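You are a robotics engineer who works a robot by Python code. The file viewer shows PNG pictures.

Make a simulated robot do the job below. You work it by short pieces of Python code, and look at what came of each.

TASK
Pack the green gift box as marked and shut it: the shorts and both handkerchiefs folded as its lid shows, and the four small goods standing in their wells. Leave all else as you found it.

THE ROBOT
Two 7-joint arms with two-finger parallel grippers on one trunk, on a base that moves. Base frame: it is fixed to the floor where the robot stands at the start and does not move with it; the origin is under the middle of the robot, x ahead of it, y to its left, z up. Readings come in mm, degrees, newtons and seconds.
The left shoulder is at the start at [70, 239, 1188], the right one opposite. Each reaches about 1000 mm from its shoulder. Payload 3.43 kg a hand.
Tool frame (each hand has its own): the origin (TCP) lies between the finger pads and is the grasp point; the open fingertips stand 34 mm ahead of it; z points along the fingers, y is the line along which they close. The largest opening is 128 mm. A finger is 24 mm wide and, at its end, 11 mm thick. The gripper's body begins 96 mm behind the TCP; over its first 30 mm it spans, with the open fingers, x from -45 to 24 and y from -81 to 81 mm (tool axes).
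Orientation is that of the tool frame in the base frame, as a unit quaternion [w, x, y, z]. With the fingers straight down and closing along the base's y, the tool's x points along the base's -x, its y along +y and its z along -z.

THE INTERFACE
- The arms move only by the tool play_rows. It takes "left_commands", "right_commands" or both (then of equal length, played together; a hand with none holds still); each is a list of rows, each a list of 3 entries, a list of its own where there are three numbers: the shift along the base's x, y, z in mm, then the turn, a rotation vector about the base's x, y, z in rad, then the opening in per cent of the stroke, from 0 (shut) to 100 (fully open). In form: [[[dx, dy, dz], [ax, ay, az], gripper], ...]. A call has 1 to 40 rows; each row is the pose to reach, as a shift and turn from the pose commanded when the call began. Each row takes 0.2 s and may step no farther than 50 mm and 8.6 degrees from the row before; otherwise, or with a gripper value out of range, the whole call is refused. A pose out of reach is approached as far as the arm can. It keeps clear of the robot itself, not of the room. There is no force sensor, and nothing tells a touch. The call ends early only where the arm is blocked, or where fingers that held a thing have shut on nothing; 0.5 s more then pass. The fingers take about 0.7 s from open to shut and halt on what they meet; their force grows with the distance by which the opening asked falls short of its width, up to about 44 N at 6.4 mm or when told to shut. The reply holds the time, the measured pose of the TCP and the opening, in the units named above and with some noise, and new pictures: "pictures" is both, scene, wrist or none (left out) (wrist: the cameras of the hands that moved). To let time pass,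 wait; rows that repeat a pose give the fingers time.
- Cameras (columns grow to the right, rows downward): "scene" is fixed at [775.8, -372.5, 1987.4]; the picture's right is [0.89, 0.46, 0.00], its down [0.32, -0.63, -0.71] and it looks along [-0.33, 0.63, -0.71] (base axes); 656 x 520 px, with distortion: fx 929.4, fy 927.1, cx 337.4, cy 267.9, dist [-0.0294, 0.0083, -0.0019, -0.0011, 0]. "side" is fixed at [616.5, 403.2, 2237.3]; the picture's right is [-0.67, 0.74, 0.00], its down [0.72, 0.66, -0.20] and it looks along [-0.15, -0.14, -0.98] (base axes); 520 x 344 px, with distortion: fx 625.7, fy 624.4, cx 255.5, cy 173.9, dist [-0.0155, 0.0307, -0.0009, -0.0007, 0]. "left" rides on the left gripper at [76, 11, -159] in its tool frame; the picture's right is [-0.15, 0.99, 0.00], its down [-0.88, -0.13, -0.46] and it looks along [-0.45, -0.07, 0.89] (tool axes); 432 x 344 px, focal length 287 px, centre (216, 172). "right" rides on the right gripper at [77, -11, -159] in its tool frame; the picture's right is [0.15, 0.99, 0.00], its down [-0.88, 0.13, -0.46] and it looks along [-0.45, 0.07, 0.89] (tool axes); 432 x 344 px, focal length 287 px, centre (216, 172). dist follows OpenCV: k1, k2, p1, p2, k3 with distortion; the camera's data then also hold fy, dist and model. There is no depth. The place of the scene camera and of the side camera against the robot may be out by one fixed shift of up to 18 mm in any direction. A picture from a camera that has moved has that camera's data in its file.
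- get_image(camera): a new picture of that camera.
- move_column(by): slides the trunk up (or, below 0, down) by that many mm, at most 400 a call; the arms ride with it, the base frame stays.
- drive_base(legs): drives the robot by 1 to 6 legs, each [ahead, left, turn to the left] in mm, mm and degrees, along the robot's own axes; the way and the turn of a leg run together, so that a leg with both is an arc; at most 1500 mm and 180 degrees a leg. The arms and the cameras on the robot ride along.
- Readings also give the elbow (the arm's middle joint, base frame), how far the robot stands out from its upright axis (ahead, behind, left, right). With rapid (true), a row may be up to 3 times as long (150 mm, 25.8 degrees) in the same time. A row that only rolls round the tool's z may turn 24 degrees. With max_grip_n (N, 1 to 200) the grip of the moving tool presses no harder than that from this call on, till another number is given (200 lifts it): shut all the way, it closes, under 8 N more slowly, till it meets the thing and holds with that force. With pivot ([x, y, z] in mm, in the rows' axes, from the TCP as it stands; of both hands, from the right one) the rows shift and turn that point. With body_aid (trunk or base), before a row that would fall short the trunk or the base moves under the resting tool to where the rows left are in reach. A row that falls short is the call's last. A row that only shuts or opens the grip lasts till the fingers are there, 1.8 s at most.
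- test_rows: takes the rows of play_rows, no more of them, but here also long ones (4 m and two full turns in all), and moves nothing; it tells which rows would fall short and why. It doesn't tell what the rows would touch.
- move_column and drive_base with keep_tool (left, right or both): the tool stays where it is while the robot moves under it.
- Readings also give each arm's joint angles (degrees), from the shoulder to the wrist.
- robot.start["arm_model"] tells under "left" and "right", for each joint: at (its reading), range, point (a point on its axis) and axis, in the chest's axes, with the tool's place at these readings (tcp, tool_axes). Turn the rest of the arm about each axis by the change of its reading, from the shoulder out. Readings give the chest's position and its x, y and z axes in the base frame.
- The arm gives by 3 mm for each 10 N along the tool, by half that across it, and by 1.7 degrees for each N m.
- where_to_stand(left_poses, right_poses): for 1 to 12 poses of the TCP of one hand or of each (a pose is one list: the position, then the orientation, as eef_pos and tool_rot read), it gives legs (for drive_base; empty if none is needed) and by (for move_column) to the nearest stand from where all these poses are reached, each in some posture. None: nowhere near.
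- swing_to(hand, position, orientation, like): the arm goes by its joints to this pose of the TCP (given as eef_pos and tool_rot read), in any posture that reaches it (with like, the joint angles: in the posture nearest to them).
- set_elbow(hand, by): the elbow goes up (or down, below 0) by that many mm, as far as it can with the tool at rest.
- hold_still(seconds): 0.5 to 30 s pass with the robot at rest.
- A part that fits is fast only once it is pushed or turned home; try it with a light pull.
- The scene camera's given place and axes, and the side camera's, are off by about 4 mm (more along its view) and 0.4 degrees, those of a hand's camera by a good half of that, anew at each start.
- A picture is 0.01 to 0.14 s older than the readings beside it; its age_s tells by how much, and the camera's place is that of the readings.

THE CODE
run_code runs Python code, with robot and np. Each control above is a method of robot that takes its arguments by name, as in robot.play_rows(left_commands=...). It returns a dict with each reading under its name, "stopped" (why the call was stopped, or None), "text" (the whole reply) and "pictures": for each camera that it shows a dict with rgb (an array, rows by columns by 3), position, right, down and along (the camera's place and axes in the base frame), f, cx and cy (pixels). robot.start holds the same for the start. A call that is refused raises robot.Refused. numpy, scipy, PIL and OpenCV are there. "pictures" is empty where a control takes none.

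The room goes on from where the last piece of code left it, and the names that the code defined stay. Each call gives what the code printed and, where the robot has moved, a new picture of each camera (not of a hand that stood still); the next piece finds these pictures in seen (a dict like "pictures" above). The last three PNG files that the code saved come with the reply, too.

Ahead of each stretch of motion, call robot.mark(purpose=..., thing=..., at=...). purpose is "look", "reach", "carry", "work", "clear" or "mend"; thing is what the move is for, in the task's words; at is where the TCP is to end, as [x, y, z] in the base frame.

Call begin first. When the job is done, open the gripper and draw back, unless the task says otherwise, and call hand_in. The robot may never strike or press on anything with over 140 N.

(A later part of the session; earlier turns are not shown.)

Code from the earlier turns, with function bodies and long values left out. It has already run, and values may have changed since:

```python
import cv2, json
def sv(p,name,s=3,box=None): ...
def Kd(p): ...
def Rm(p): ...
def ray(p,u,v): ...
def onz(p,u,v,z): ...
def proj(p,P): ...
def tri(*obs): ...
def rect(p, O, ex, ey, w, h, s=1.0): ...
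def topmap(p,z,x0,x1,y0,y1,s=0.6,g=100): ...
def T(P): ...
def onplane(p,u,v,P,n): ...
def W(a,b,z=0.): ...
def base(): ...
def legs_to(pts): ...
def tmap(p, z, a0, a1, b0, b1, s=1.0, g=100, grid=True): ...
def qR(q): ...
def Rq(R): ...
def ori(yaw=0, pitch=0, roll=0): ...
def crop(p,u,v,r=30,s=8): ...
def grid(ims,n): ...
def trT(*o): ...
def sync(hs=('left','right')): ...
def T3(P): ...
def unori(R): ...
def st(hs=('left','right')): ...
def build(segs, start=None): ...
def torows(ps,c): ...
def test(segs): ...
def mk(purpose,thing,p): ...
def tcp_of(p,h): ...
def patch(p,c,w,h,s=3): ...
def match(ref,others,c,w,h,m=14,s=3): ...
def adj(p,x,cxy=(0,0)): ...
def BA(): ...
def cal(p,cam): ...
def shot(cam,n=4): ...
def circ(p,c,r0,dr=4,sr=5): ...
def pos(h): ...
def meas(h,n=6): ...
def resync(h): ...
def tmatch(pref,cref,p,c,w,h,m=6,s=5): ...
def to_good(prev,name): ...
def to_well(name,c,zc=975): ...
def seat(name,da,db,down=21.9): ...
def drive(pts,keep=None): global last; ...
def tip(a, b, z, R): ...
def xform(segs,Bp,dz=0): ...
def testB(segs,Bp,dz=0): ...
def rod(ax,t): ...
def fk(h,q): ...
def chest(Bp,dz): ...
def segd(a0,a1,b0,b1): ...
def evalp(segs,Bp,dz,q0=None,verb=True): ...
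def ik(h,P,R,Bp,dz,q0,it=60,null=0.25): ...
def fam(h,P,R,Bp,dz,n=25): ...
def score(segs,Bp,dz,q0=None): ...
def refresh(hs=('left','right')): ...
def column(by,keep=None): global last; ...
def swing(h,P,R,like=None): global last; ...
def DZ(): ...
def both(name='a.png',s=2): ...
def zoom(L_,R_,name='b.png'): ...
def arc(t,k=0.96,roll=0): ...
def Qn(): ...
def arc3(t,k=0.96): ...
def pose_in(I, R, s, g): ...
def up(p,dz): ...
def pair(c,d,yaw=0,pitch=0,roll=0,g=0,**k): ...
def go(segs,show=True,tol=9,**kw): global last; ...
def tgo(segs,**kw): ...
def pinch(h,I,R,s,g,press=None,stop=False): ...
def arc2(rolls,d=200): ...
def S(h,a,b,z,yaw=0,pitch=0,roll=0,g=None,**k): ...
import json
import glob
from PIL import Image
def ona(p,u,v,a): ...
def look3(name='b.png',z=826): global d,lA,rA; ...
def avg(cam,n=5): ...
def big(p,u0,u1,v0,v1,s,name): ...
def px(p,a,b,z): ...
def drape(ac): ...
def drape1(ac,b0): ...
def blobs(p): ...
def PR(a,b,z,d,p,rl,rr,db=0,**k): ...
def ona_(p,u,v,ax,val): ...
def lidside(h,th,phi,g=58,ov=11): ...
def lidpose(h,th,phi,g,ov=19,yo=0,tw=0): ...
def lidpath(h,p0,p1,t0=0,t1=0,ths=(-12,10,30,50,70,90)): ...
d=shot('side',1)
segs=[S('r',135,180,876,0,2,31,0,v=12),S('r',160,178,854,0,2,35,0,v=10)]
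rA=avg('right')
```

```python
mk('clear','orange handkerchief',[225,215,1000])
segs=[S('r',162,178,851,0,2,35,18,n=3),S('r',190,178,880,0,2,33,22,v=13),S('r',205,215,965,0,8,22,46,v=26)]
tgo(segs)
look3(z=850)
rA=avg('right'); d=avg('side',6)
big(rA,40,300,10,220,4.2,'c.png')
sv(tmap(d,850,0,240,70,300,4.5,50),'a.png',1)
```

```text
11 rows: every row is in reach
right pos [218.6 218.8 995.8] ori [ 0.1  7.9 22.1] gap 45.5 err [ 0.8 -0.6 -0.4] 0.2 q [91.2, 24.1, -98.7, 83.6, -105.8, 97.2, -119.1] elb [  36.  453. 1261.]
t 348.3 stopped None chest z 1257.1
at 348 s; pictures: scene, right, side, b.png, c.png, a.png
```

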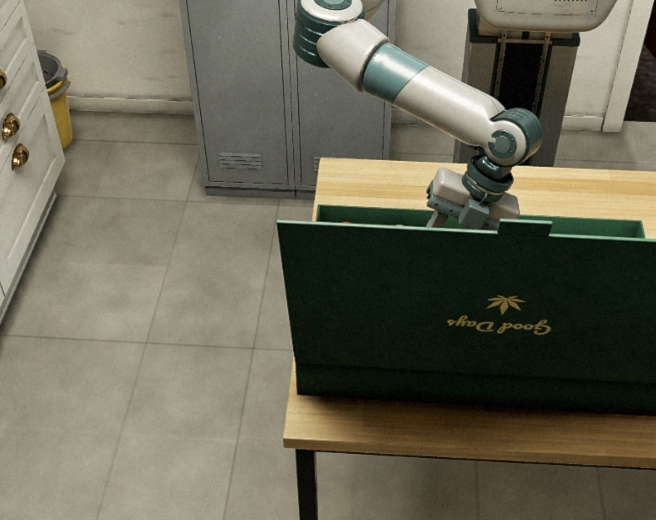

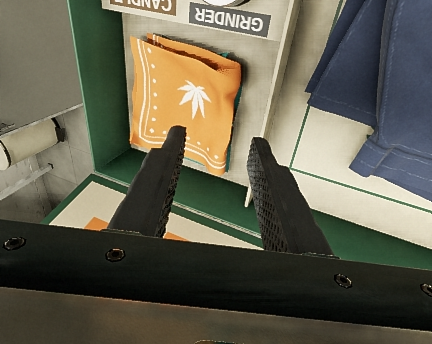

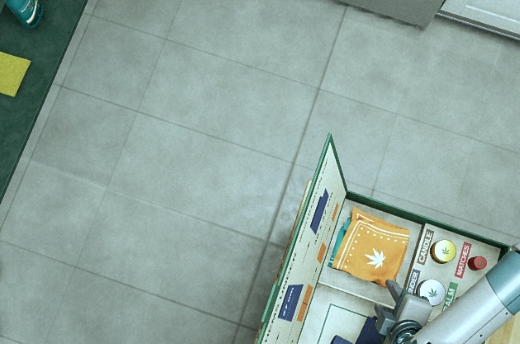

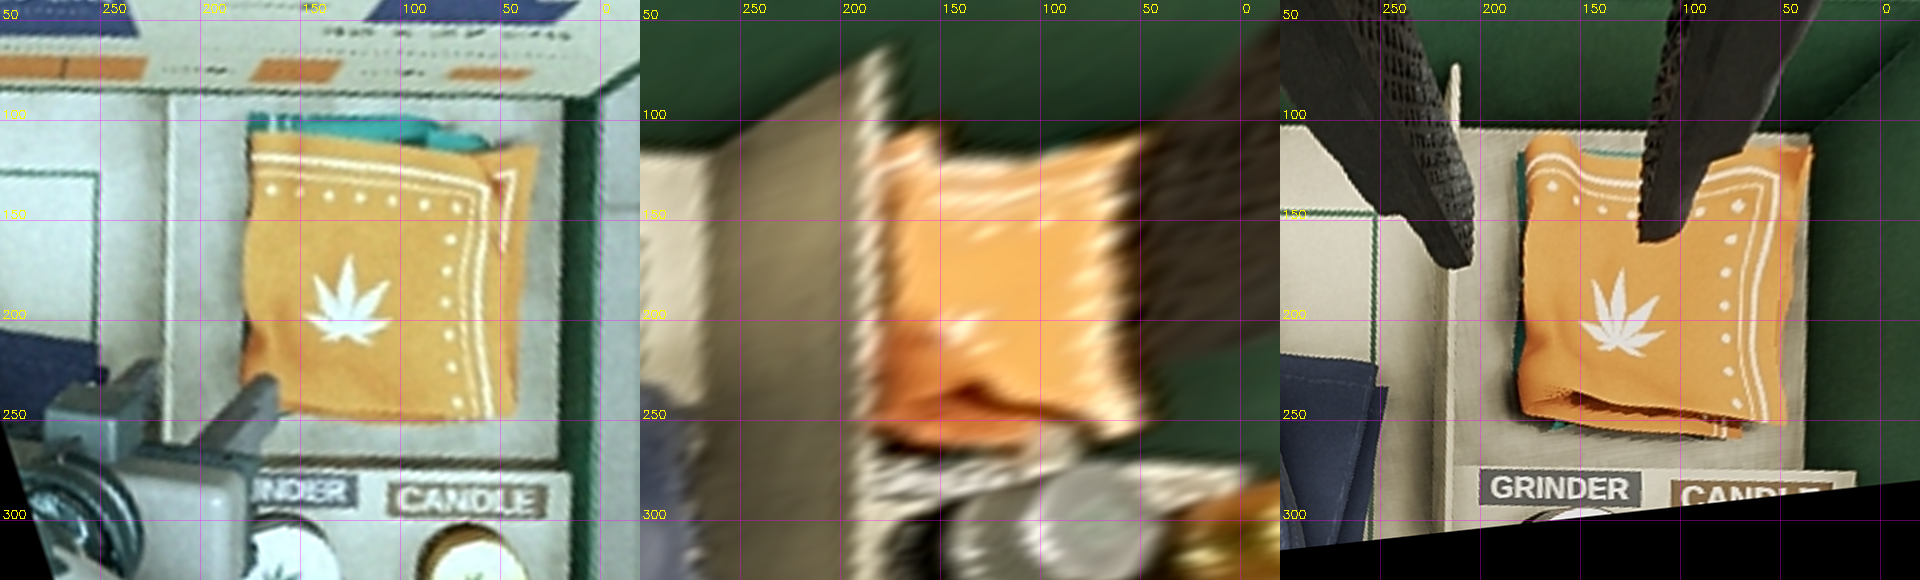

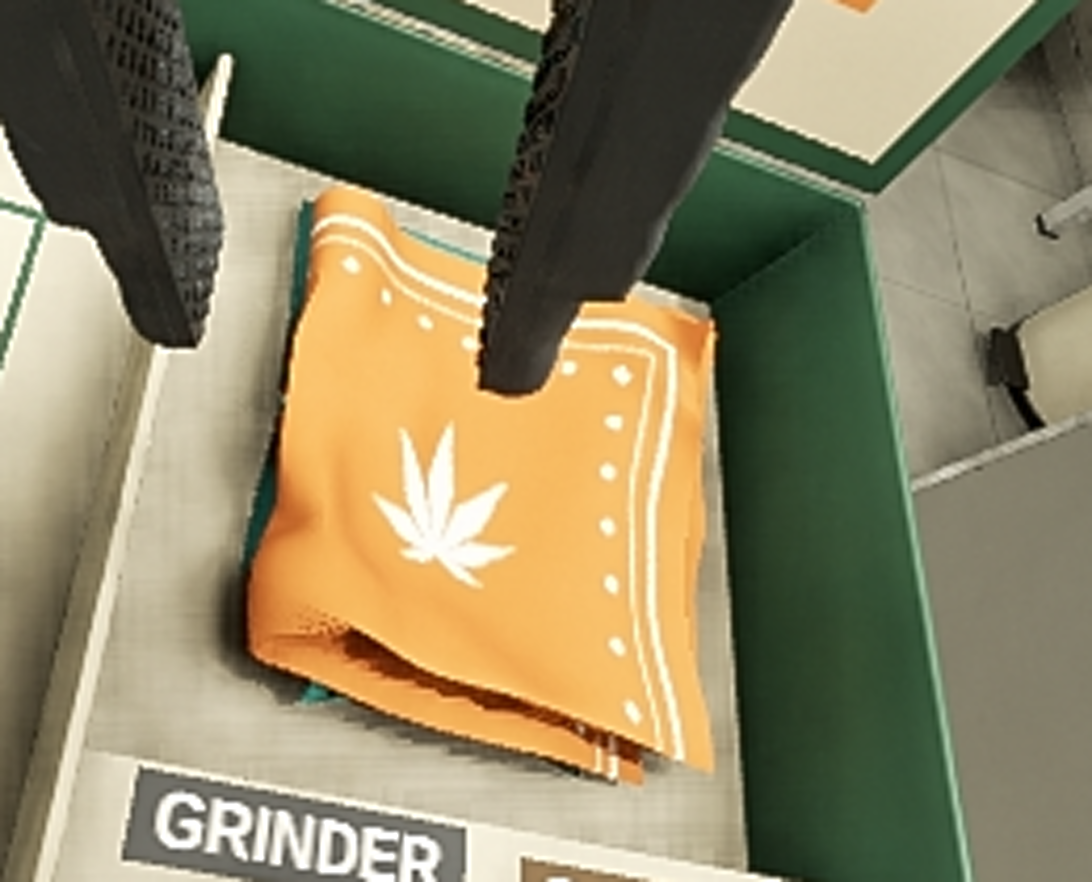

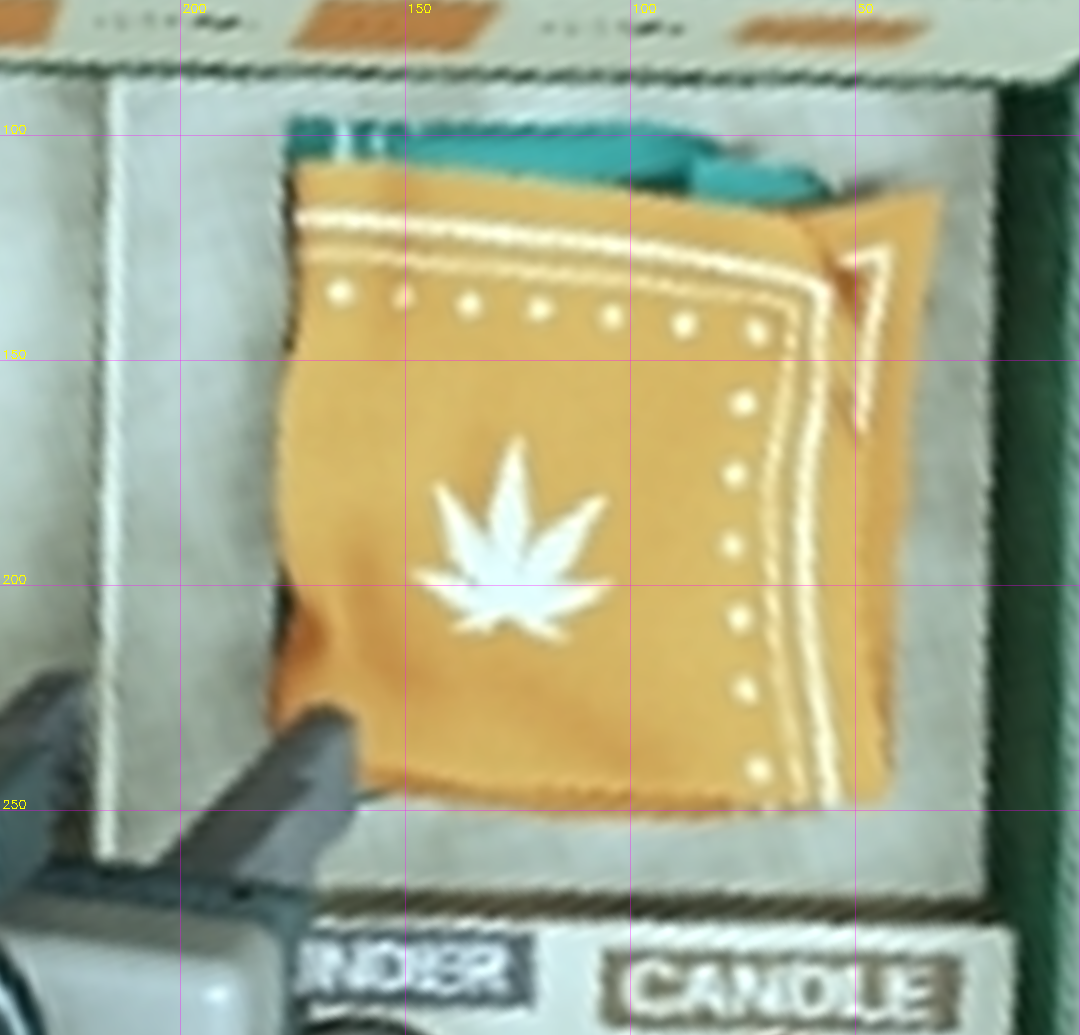

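```python
def load(f):
    j=json.load(open(f+'.json')); p={k:(np.array(v) if isinstance(v,list) else v) for k,v in j.items()}
    p['rgb']=np.array(Image.open(f+'.png').convert('RGB')); return cal(p,f.split('_')[-1])
fs=sorted(glob.glob('pics/*_right.json'))
info=[(f[:-5],T3(json.load(open(f))['position']).round().tolist()) for f in fs[-22:]]
print(info)
print(sorted(glob.glob('pics/*_side.json'))[-22:])
def dots(p,z,a0,a1,b0,b1,s=4):
    im=tmap(p,z,a0,a1,b0,b1,s,grid=False).astype(int)
    m=(im.min(2)>185).astype(np.uint8); n,lab,stt,cen=cv2.connectedComponentsWithStats(m)
    return [(round(a1-c[0]/s,1),round(b0+c[1]/s,1)) for c,t in zip(cen[1:],stt[1:]) if 25<t[4]<700 and max(t[2],t[3])<34]
D1=dots(d,850,40,180,125,250); D2=dots(rA,850,40,180,125,250); print(D1); print(D2)
for q in D1:
    r_=min(D2,key=lambda x:np.hypot(x[0]-q[0],x[1]-q[1]))
    if np.hypot(r_[0]-q[0],r_[1]-q[1])<11: print(trT(px(d,*q,850),px(rA,*r_,850)))
```

```text
[('pics/788_right', [-53.0, 279.0, 1161.0]), ('pics/792_right', [181.0, 268.0, 1073.0]), ('pics/794_right', [181.0, 268.0, 1073.0]), ('pics/795_right', [181.0, 268.0, 1073.0]), ('pics/796_right', [181.0, 268.0, 1073.0]), ('pics/797_right', [181.0, 268.0, 1073.0]), ('pics/798_right', [181.0, 268.0, 1073.0]), ('pics/799_right', [181.0, 268.0, 1073.0]), ('pics/803_right', [261.0, 261.0, 1016.0]), ('pics/805_right', [261.0, 261.0, 1016.0]), ('pics/806_right', [261.0, 261.0, 1016.0]), ('pics/807_right', [261.0, 261.0, 1016.0]), ('pics/808_right', [261.0, 261.0, 1016.0]), ('pics/809_right', [261.0, 261.0, 1016.0]), ('pics/810_right', [261.0, 261.0, 1016.0]), ('pics/814_right', [268.0, 316.0, 1136.0]), ('pics/816_right', [268.0, 316.0, 1136.0]), ('pics/817_right', [268.0, 316.0, 1136.0]), ('pics/818_right', [268.0, 316.0, 1136.0]), ('pics/819_right',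 [268.0, 316.0, 1136.0]), ('pics/820_right', [268.0, 316.0, 1136.0]), ('pics/827_right', [268.0, 316.0, 1136.0])]
['pics/744_side.json', 'pics/752_side.json', 'pics/758_side.json', 'pics/769_side.json', 'pics/774_side.json', 'pics/775_side.json', 'pics/776_side.json', 'pics/777_side.json', 'pics/787_side.json', 'pics/788_side.json', 'pics/793_side.json', 'pics/799_side.json', 'pics/804_side.json', 'pics/810_side.json', 'pics/815_side.json', 'pics/821_side.json', 'pics/822_side.json', 'pics/823_side.json', 'pics/824_side.json', 'pics/825_side.json', 'pics/826_side.json', 'pics/827_side.json']
[(np.float64(46.1), np.float64(127.2)), (np.float64(164.6), np.float64(134.7)), (np.float64(135.6), np.float64(137.4)), (np.float64(120.2), np.float64(138.7)), (np.float64(104.0), np.float64(140.0)), (np.float64(88.1), np.float64(142.0)), (np.float64(71.9), np.float64(143.7)), (np.float64(48.2), np.float64(158.0)), (np.float64(74.6), np.float64(159.6)), (np.float64(76.8), np.float64(175.3)), (np.float64(77.3), np.float64(191.2)), (np.float64(75.8), np.float64(207.2)), (np.float64(74.1), np.float64(223.2)), (np.float64(71.4), np.float64(240.9)), (np.float64(148.8), np.float64(249.5))]
[(np.float64(163.9), np.float64(132.9)), (np.float64(91.4), np.float64(137.6)), (np.float64(121.6), np.float64(139.5)), (np.float64(152.0), np.float64(140.0)), (np.float64(71.2), np.float64(142.8)), (np.float64(139.0), np.float64(144.7)), (np.float64(90.4), np.float64(145.7)), (np.float64(124.1), np.float64(147.2)), (np.float64(74.6), np.float64(159.5)), (np.float64(67.0), np.float64(168.3)), (np.float64(77.3), np.float64(176.0)), (np.float64(69.0), np.float64(177.7)), (np.float64(78.0), np.float64(192.6)), (np.float64(77.2), np.float64(208.9)), (np.float64(75.9), np.float64(225.5)), (np.float64(71.6), np.float64(241.6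))]
([164.8, 134.4, 852.4], [0.0, 0.0])
([134.5, 138.6, 839.9], [0.0, 0.0])
([120.4, 138.7, 848.4], [0.4, 0.4])
([87.3, 142.6, 845.0], [0.0, 0.0])
([72.1, 143.5, 851.3], [0.0, 0.0])
([74.6, 159.6, 850.1], [0.0, 0.0])
([76.6, 175.5, 848.9], [0.0, 0.0])
([76.8, 191.7, 848.0], [0.2, 0.2])
([75.3, 207.8, 847.1], [0.1, 0.1])
([73.4, 224.1, 845.9], [0.2, 0.2])
([71.2, 241.2, 849.1], [0.2, 0.2])
at 348 s; pictures: none, as the robot has not moved
```

```python
def avgload(fl):
    ps=[load('pics/%d_side'%i) for i in fl]; p=dict(ps[-1]); p['rgb']=np.mean([q['rgb'] for q in ps],0).astype(np.uint8); return p
A0=avgload([774,775,776,777]); A1=avgload([793,799]); A2=avgload([804,810]); A3=avgload([821,822,823,824,825,826])
def en(p):
    im=tmap(p,838,20,130,80,150,7,10); return im
sv(np.vstack([np.hstack([en(A0),en(A1)]),np.hstack([en(A2),en(A3)])]),'a.png',1)
r0=load('pics/788_right'); r1=load('pics/799_right'); r2=load('pics/810_right')
sv(np.vstack([np.hstack([tmap(p,832,10,190,200,280,4.5,50) for p in (r0,r1)]),np.hstack([tmap(p,832,10,190,200,280,4.5,50) for p in (r2,rA)])]),'b.png',1)
```

```text
at 348 s; pictures: a.png, b.png
```

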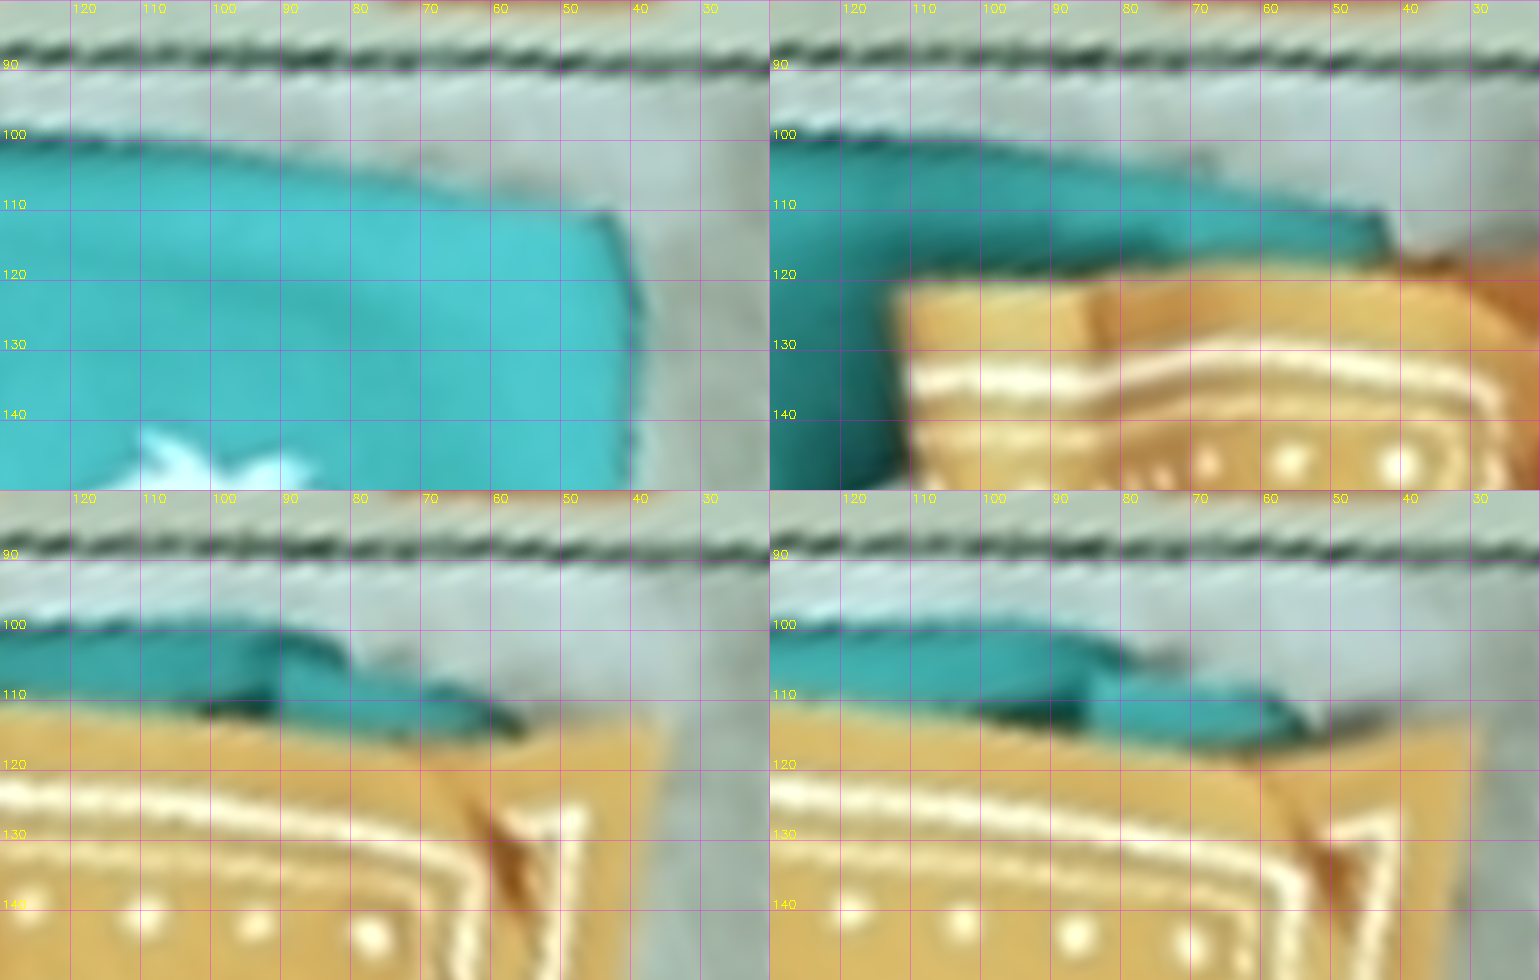

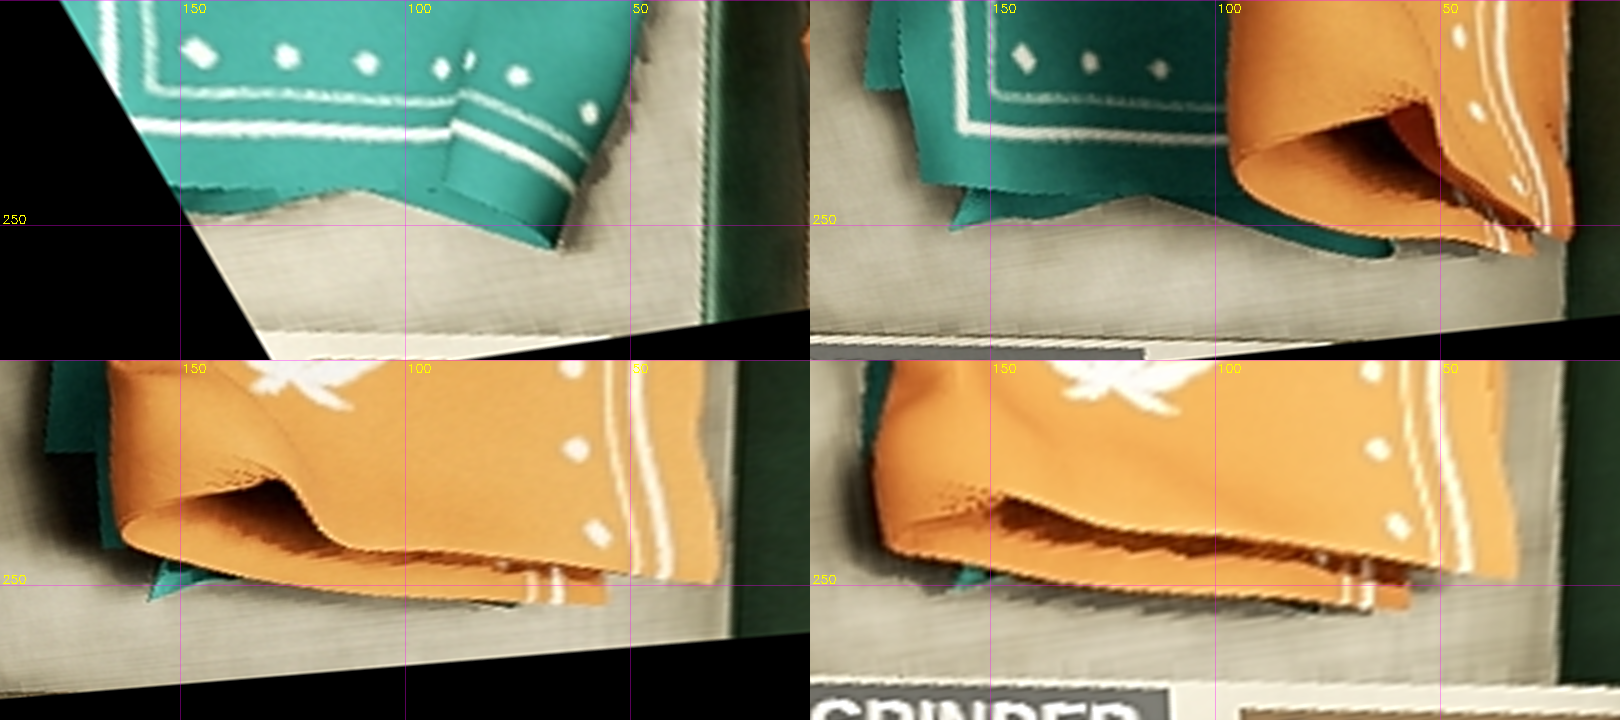

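```python
Hb,Hz,Rtab,atab=74.5,899.5,399.3,293.0
def lidseq(p0,p1,t0,t1):
    out=[]
    def L(th,g,yo,ov=16,**k):
        f=np.clip((th+12.4)/102.4,0,1); return {**lidpose('r',th,p0+(p1-p0)*f,g,ov,yo,t0+(t1-t0)*f),**k}
    return L
def approach(L,dz):
    z0=965+dz
    a=L(-12.4,44,10,-45)
    R1=ori(-45,12,-8)
    return [dict(r=(tip(240,170,z0+90,R1),R1,44)),a,L(-12.4,44,10)]
res=[]
for dz in (215,235,255,270):
    for p0,p1 in [(30,55),(35,58),(35,52),(40,55)]:
        for t0,t1 in [(-10,-25),(-15,-35),(0,-25),(-20,-20)]:
            L=lidseq(p0,p1,t0,t1)
            sg=approach(L,dz-DZ())+[L(th,26,0) for th in (10,30,45,60,75,90)]+[L(92,30,0,-25)]
            res.append((score(sg,base(),dz,Qn())[0],dz,p0,p1,t0,t1))
res.sort(key=lambda r:-r[0][0])
for r in res[:12]: print(r)
_,dz,p0,p1,t0,t1=res[0]; L=lidseq(p0,p1,t0,t1)
evalp(approach(L,dz-DZ())+[L(th,26,0) for th in (10,30,45,60,75,90)]+[L(92,30,0,-25)],base(),dz,Qn()); print(DZ())
```

```text
((5, 'r4'), 270, 30, 55, -15, -35)
((5, 'r4'), 270, 35, 58, -15, -35)
((5, 'r4'), 270, 35, 52, -15, -35)
((5, 'r4'), 270, 40, 55, -15, -35)
((4, 'r4'), 255, 30, 55, -15, -35)
((4, 'r4'), 255, 35, 58, -15, -35)
((4, 'r4'), 255, 35, 52, -15, -35)
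((4, 'r4'), 255, 40, 55, -15, -35)
((2, 'r4'), 235, 30, 55, -15, -35)
((2, 'r4'), 235, 35, 58, -15, -35)
((2, 'r4'), 235, 35, 52, -15, -35)
((2, 'r4'), 235, 40, 55, -15, -35)
    r e0 m33(j6) elb[6, 467, 1521]
    r e0 m44(j2) elb[62, 444, 1504]
    r e0 m39(j2) elb[97, 433, 1472]
    r e0 m49(j4) elb[-56, 496, 1465]
    r e0 m21(j4) elb[-122, 556, 1396]
    r e0 m8(j4) elb[-138, 625, 1284]
    r e0 m5(j4) elb[-61, 795, 1108]
    r e0 m14(j4) elb[69, 946, 1053]
    r e0 m32(j4) elb[41, 964, 1067]
    r e0 m28(j4) elb[46, 999, 1076]
69.79999999999995
at 348 s; pictures: none, as the robot has not moved
```

```python
for (p0,p1,t0,t1) in [(32,55,-15,-30),(32,55,-15,-35),(35,52,-10,-25)]:
    L=lidseq(p0,p1,t0,t1)
    sg=approach(L,185)+[L(th,26,0) for th in (0,10,20,30,40,50,60,70,80,90)]+[L(92,30,0,-25)]
    print(p0,p1,t0,t1); testB(sg,base(),185)
```

```text
32 55 -15 -30
(np.float64(419.6), np.float64(925.1), np.float64(-90.10000000000001)) 185 37 rows: every row is in reach
32 55 -15 -35
(np.float64(419.6), np.float64(925.1), np.float64(-90.10000000000001)) 185 37 rows: every row is in reach
35 52 -10 -25
(np.float64(419.6), np.float64(925.1), np.float64(-90.10000000000001)) 185 37 rows: every row is in reach
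at 348 s; pictures: scene, side
```

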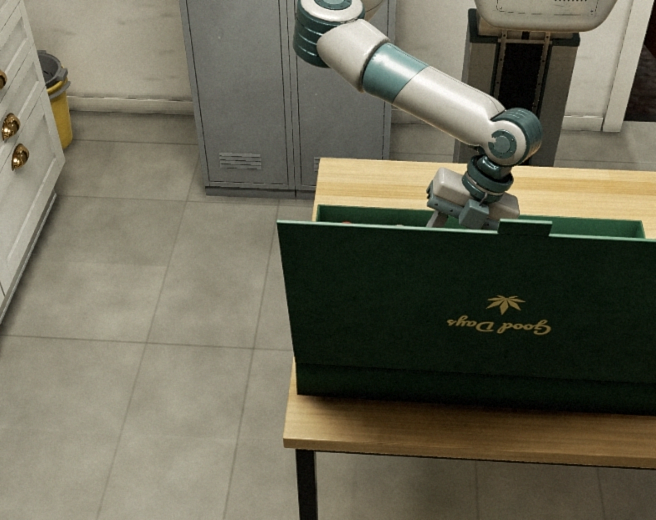

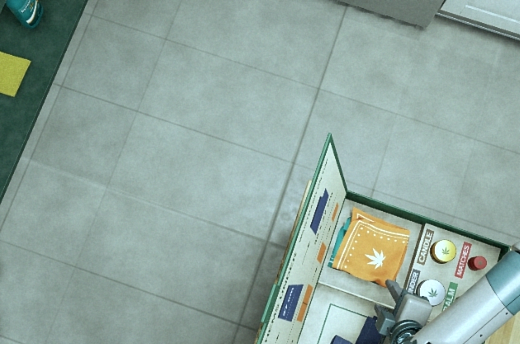

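```python
mk('reach','lid of the gift box',[219,219,1181])
column(185)
st()
lA,rA=avg('left',4),avg('right',4); d=avg('side',3)
sv(np.hstack([p['rgb'][::-1,::-1] for p in (lA,rA)]),'a.png',2)
sv(tmap(lA,845,0,610,60,470,2.2,50),'b.png',1)
sv(tmap(rA,845,0,610,60,470,2.2,50),'c.png',1)
```

```text
column None 1442.7
left pos [ 760.1  438.9 1265. ] ori [ 0.1  0.1 52.2] gap 89.9 err [ 0.1  0.5 -0.1] 0.1 q [35.8, 74.2, -29.3, 109.8, -53.7, 76.0, -153.8] elb [1069.  754. 1353.]
right pos [ 218.3  218.9 1179.7] ori [-0.1  7.8 22.2] gap 45.5 err [ 0.2 -0.2 -0.1] 0.1 q [90.8, 24.2, -98.3, 83.8, -106.2, 97.5, -119.0] elb [  35.  453. 1444.]
t 351.2 stopped None chest z 1442.7
at 351 s; pictures: scene, right, left, side, a.png, b.png, c.png
```

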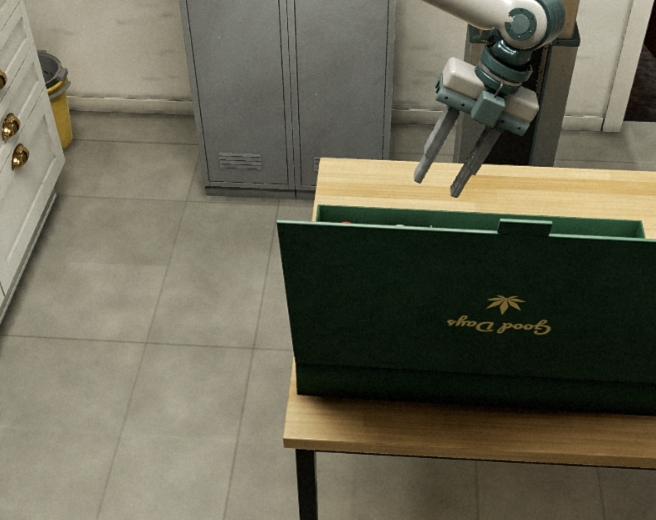

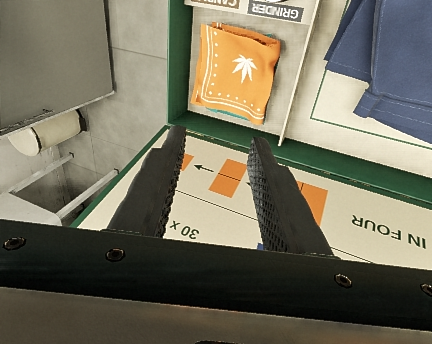

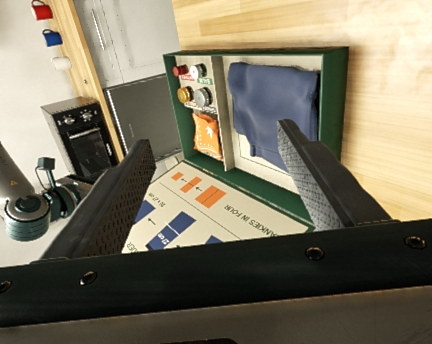

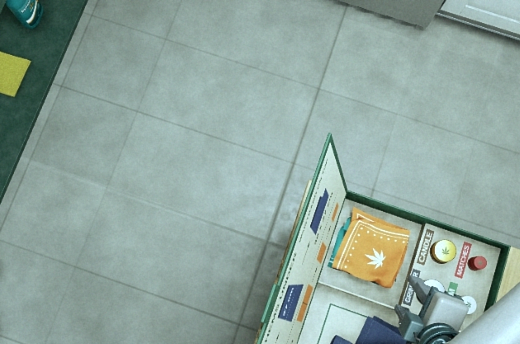

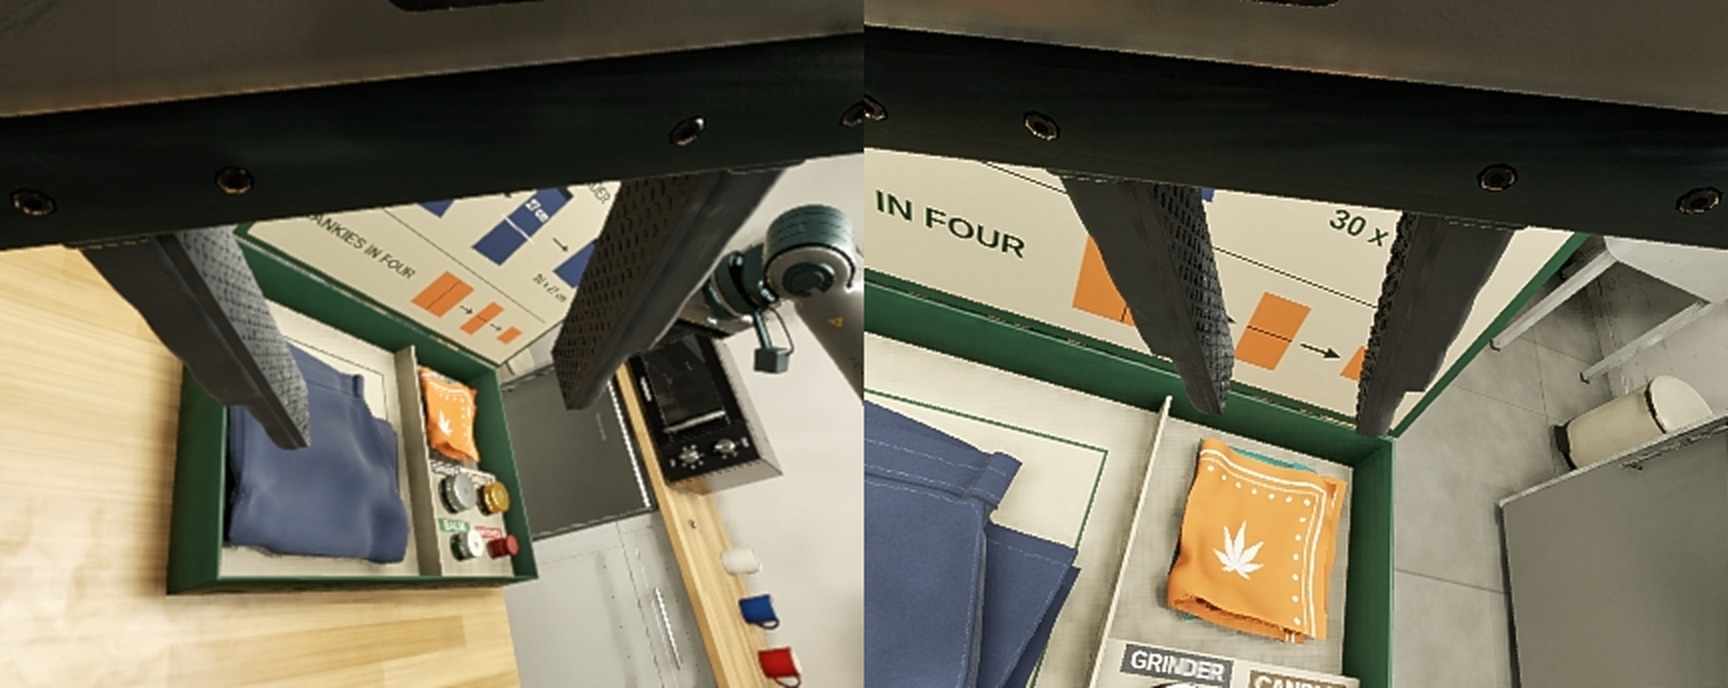

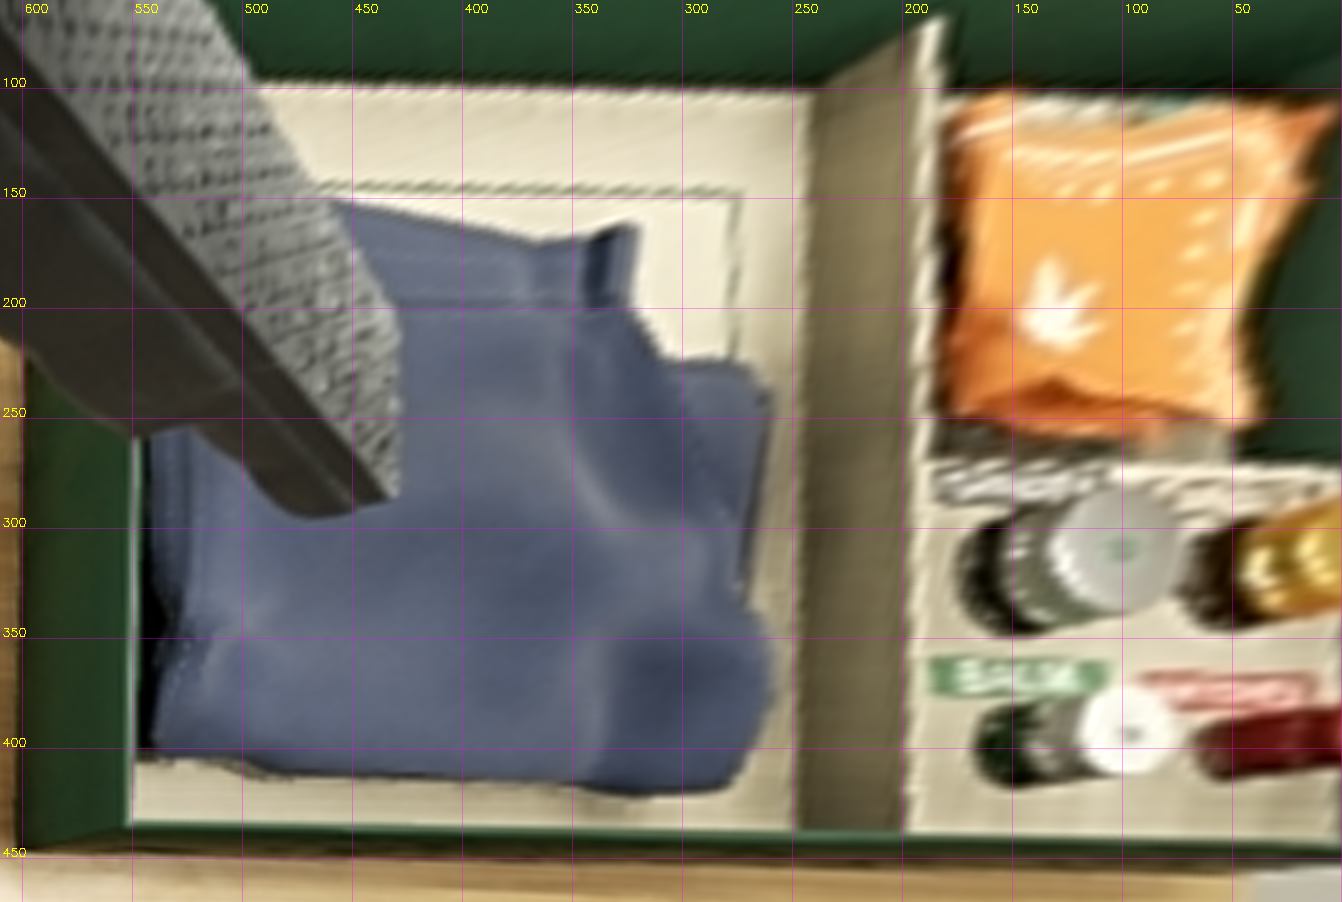

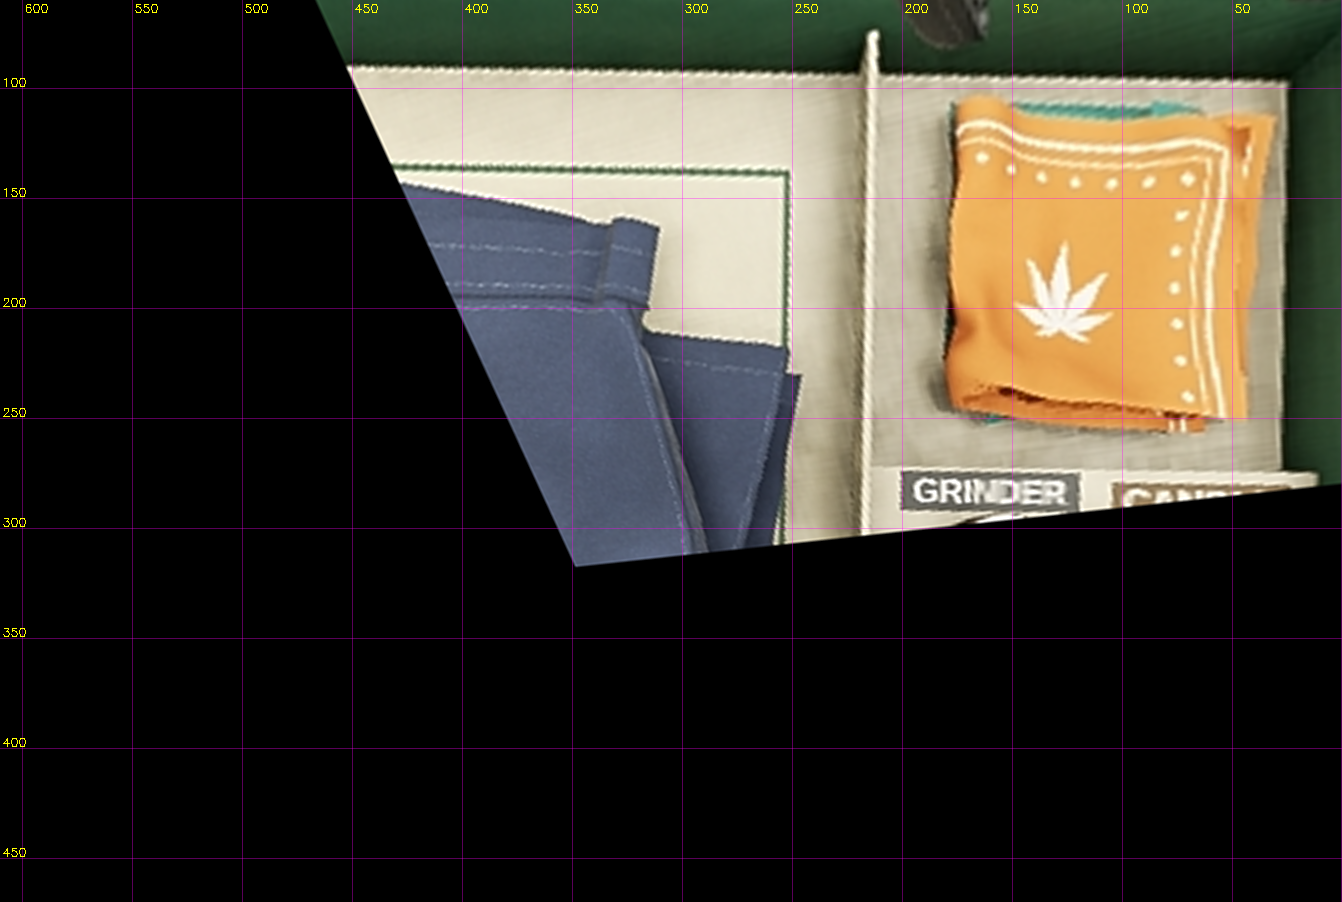

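```python
L=lidseq(32,55,-15,-28)
R1=ori(-45,12,-8)
pre=L(-12.4,44,10,-40)
mk('reach','lid of the gift box',L(-12.4,44,10)['r'][0])
segs=[dict(r=(tip(245,160,1255,R1),R1,44),v=30),{**pre,'v':26}]
tgo(segs)
rA=avg('right',3); s=avg('scene',3); d=avg('side',2)
im=rA['rgb'].copy()
im=cv2.resize(im,None,fx=3,fy=3,interpolation=cv2.INTER_CUBIC)
for P in [(263.9,-11.3,1289.5),(322.3,-11.6,1289.1),(263.9,-5.8,1264.3),(322.3,-6.3,1264.3)]:
    u=np.ravel(proj(rA,W(*P))); cv2.circle(im,(int(u[0]*3+1.5),int(u[1]*3+1.5)),4,(255,0,0),1)
Image.fromarray(im[::-1,::-1].copy()).save('a.png')
print(T3(rA['position']))
```

```text
14 rows: every row is in reach
right pos [ 284.    35.9 1346.6] ori [-82.9 -12.4 -33. ] gap 45.5 err [-0.5 -0.1  0.6] 0.3 q [91.2, 21.2, -73.7, 58.7, -104.8, 70.3, -56.5] elb [  56.  446. 1461.]
t 354.8 stopped None chest z 1442.8
[ 319.65878946  137.76104409 1486.93948377]
at 355 s; pictures: scene, right, side, a.png
```

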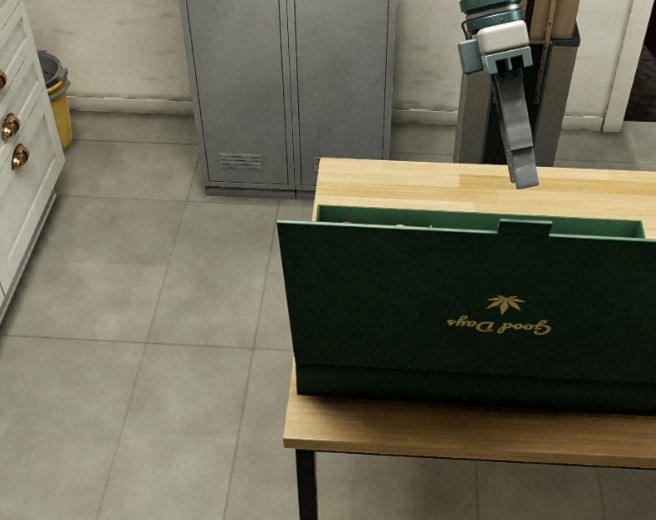

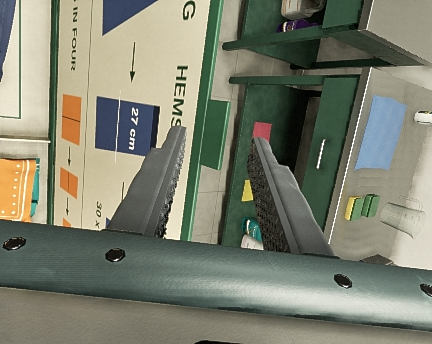

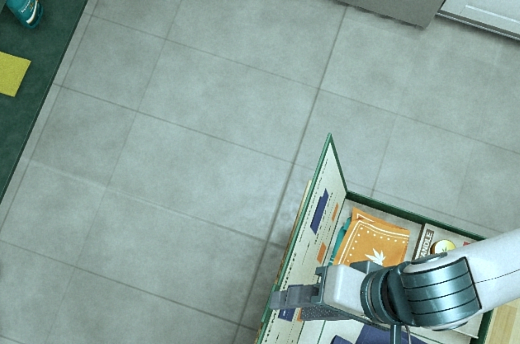

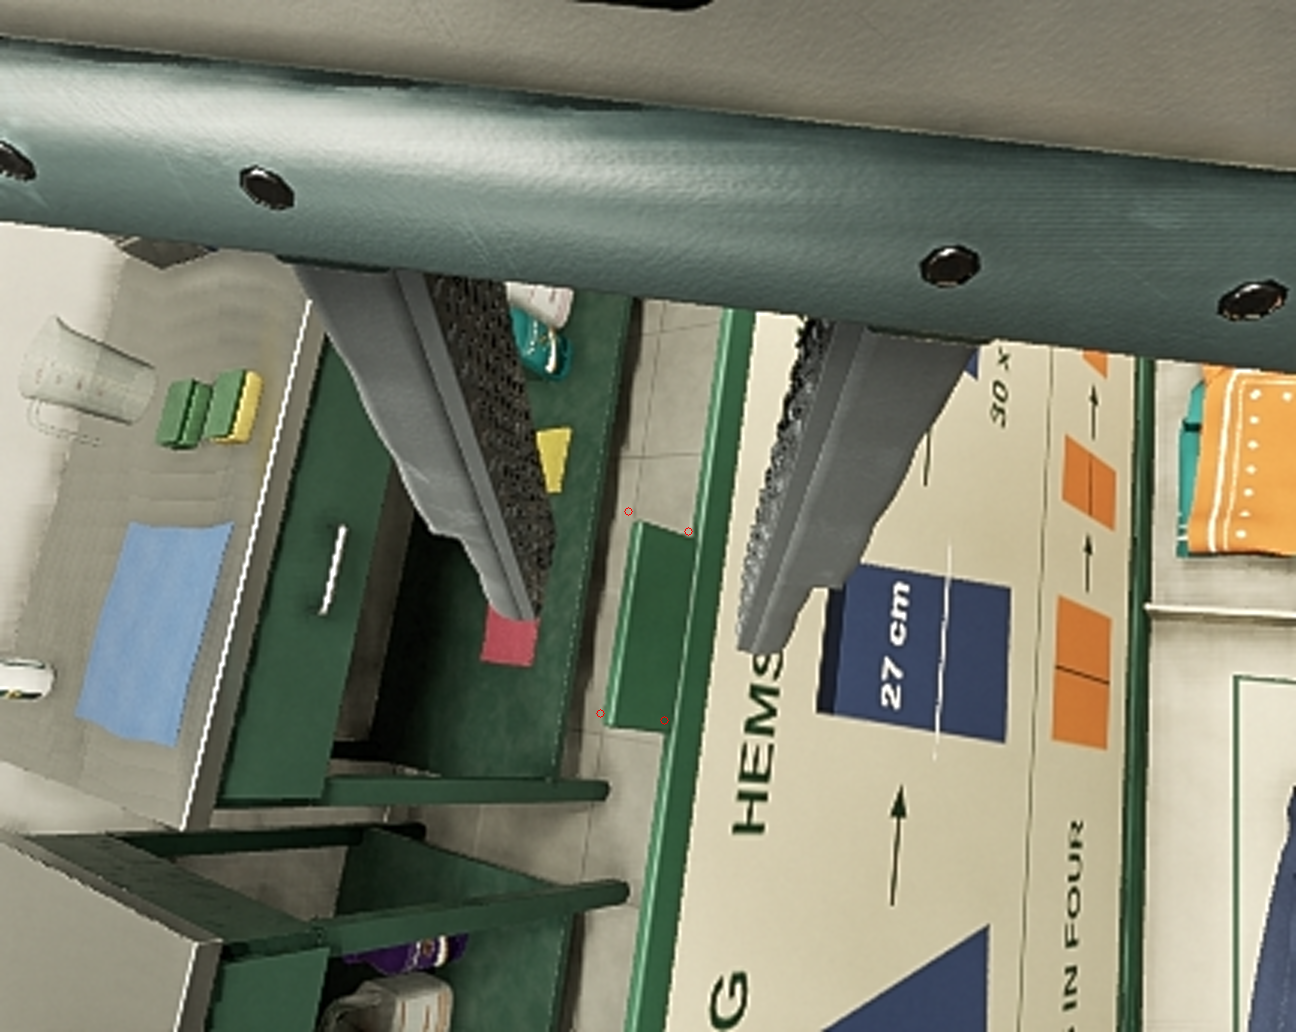

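```python
X1,e1=trT((rA,218.8,170.2),(s,500.2,219.2)); X2,e2=trT((rA,229.5,102.2),(s,551.6,221.6)); print(X1,e1,X2,e2)
X=(np.array(X1)+X2)/2; atab=float(X[0]); Rtab=float(np.hypot(X[1]-Hb,X[2]-Hz)); th0=float(np.degrees(np.arctan2(X[1]-Hb,X[2]-Hz))); print(atab,Rtab,th0)
if abs(Rtab-399)<6 and abs(th0+12.4)<1.5:
    go([{**L(th0,44,10,0),'v':20},{**L(th0,44,10,16),'v':8}])
    rA=avg('right',3); s=avg('scene',3)
    big(rA,130,310,70,220,6,'a.png')
    Image.fromarray(cv2.resize(s['rgb'][160:260,470:590],None,fx=8,fy=8,interpolation=cv2.INTER_CUBIC)).save('b.png')
```

```text
[265.4, -9.2, 1287.2] [0.5, 0.5] [324.0, -10.2, 1287.7] [1.0, 1.0]
294.7 396.9821689950319 -12.24545816753677
right pos [ 286.3    7.7 1297.5] ori [-82.8 -12.4 -33. ] gap 45.5 err [ 0.1 -0.2  1.1] 0.3 q [88.2, 17.3, -74.0, 49.4, -104.9, 65.4, -62.2] elb [  84.  438. 1439.]
t 356.5 stopped None chest z 1442.8
at 357 s; pictures: scene, right, side, a.png, b.png
```

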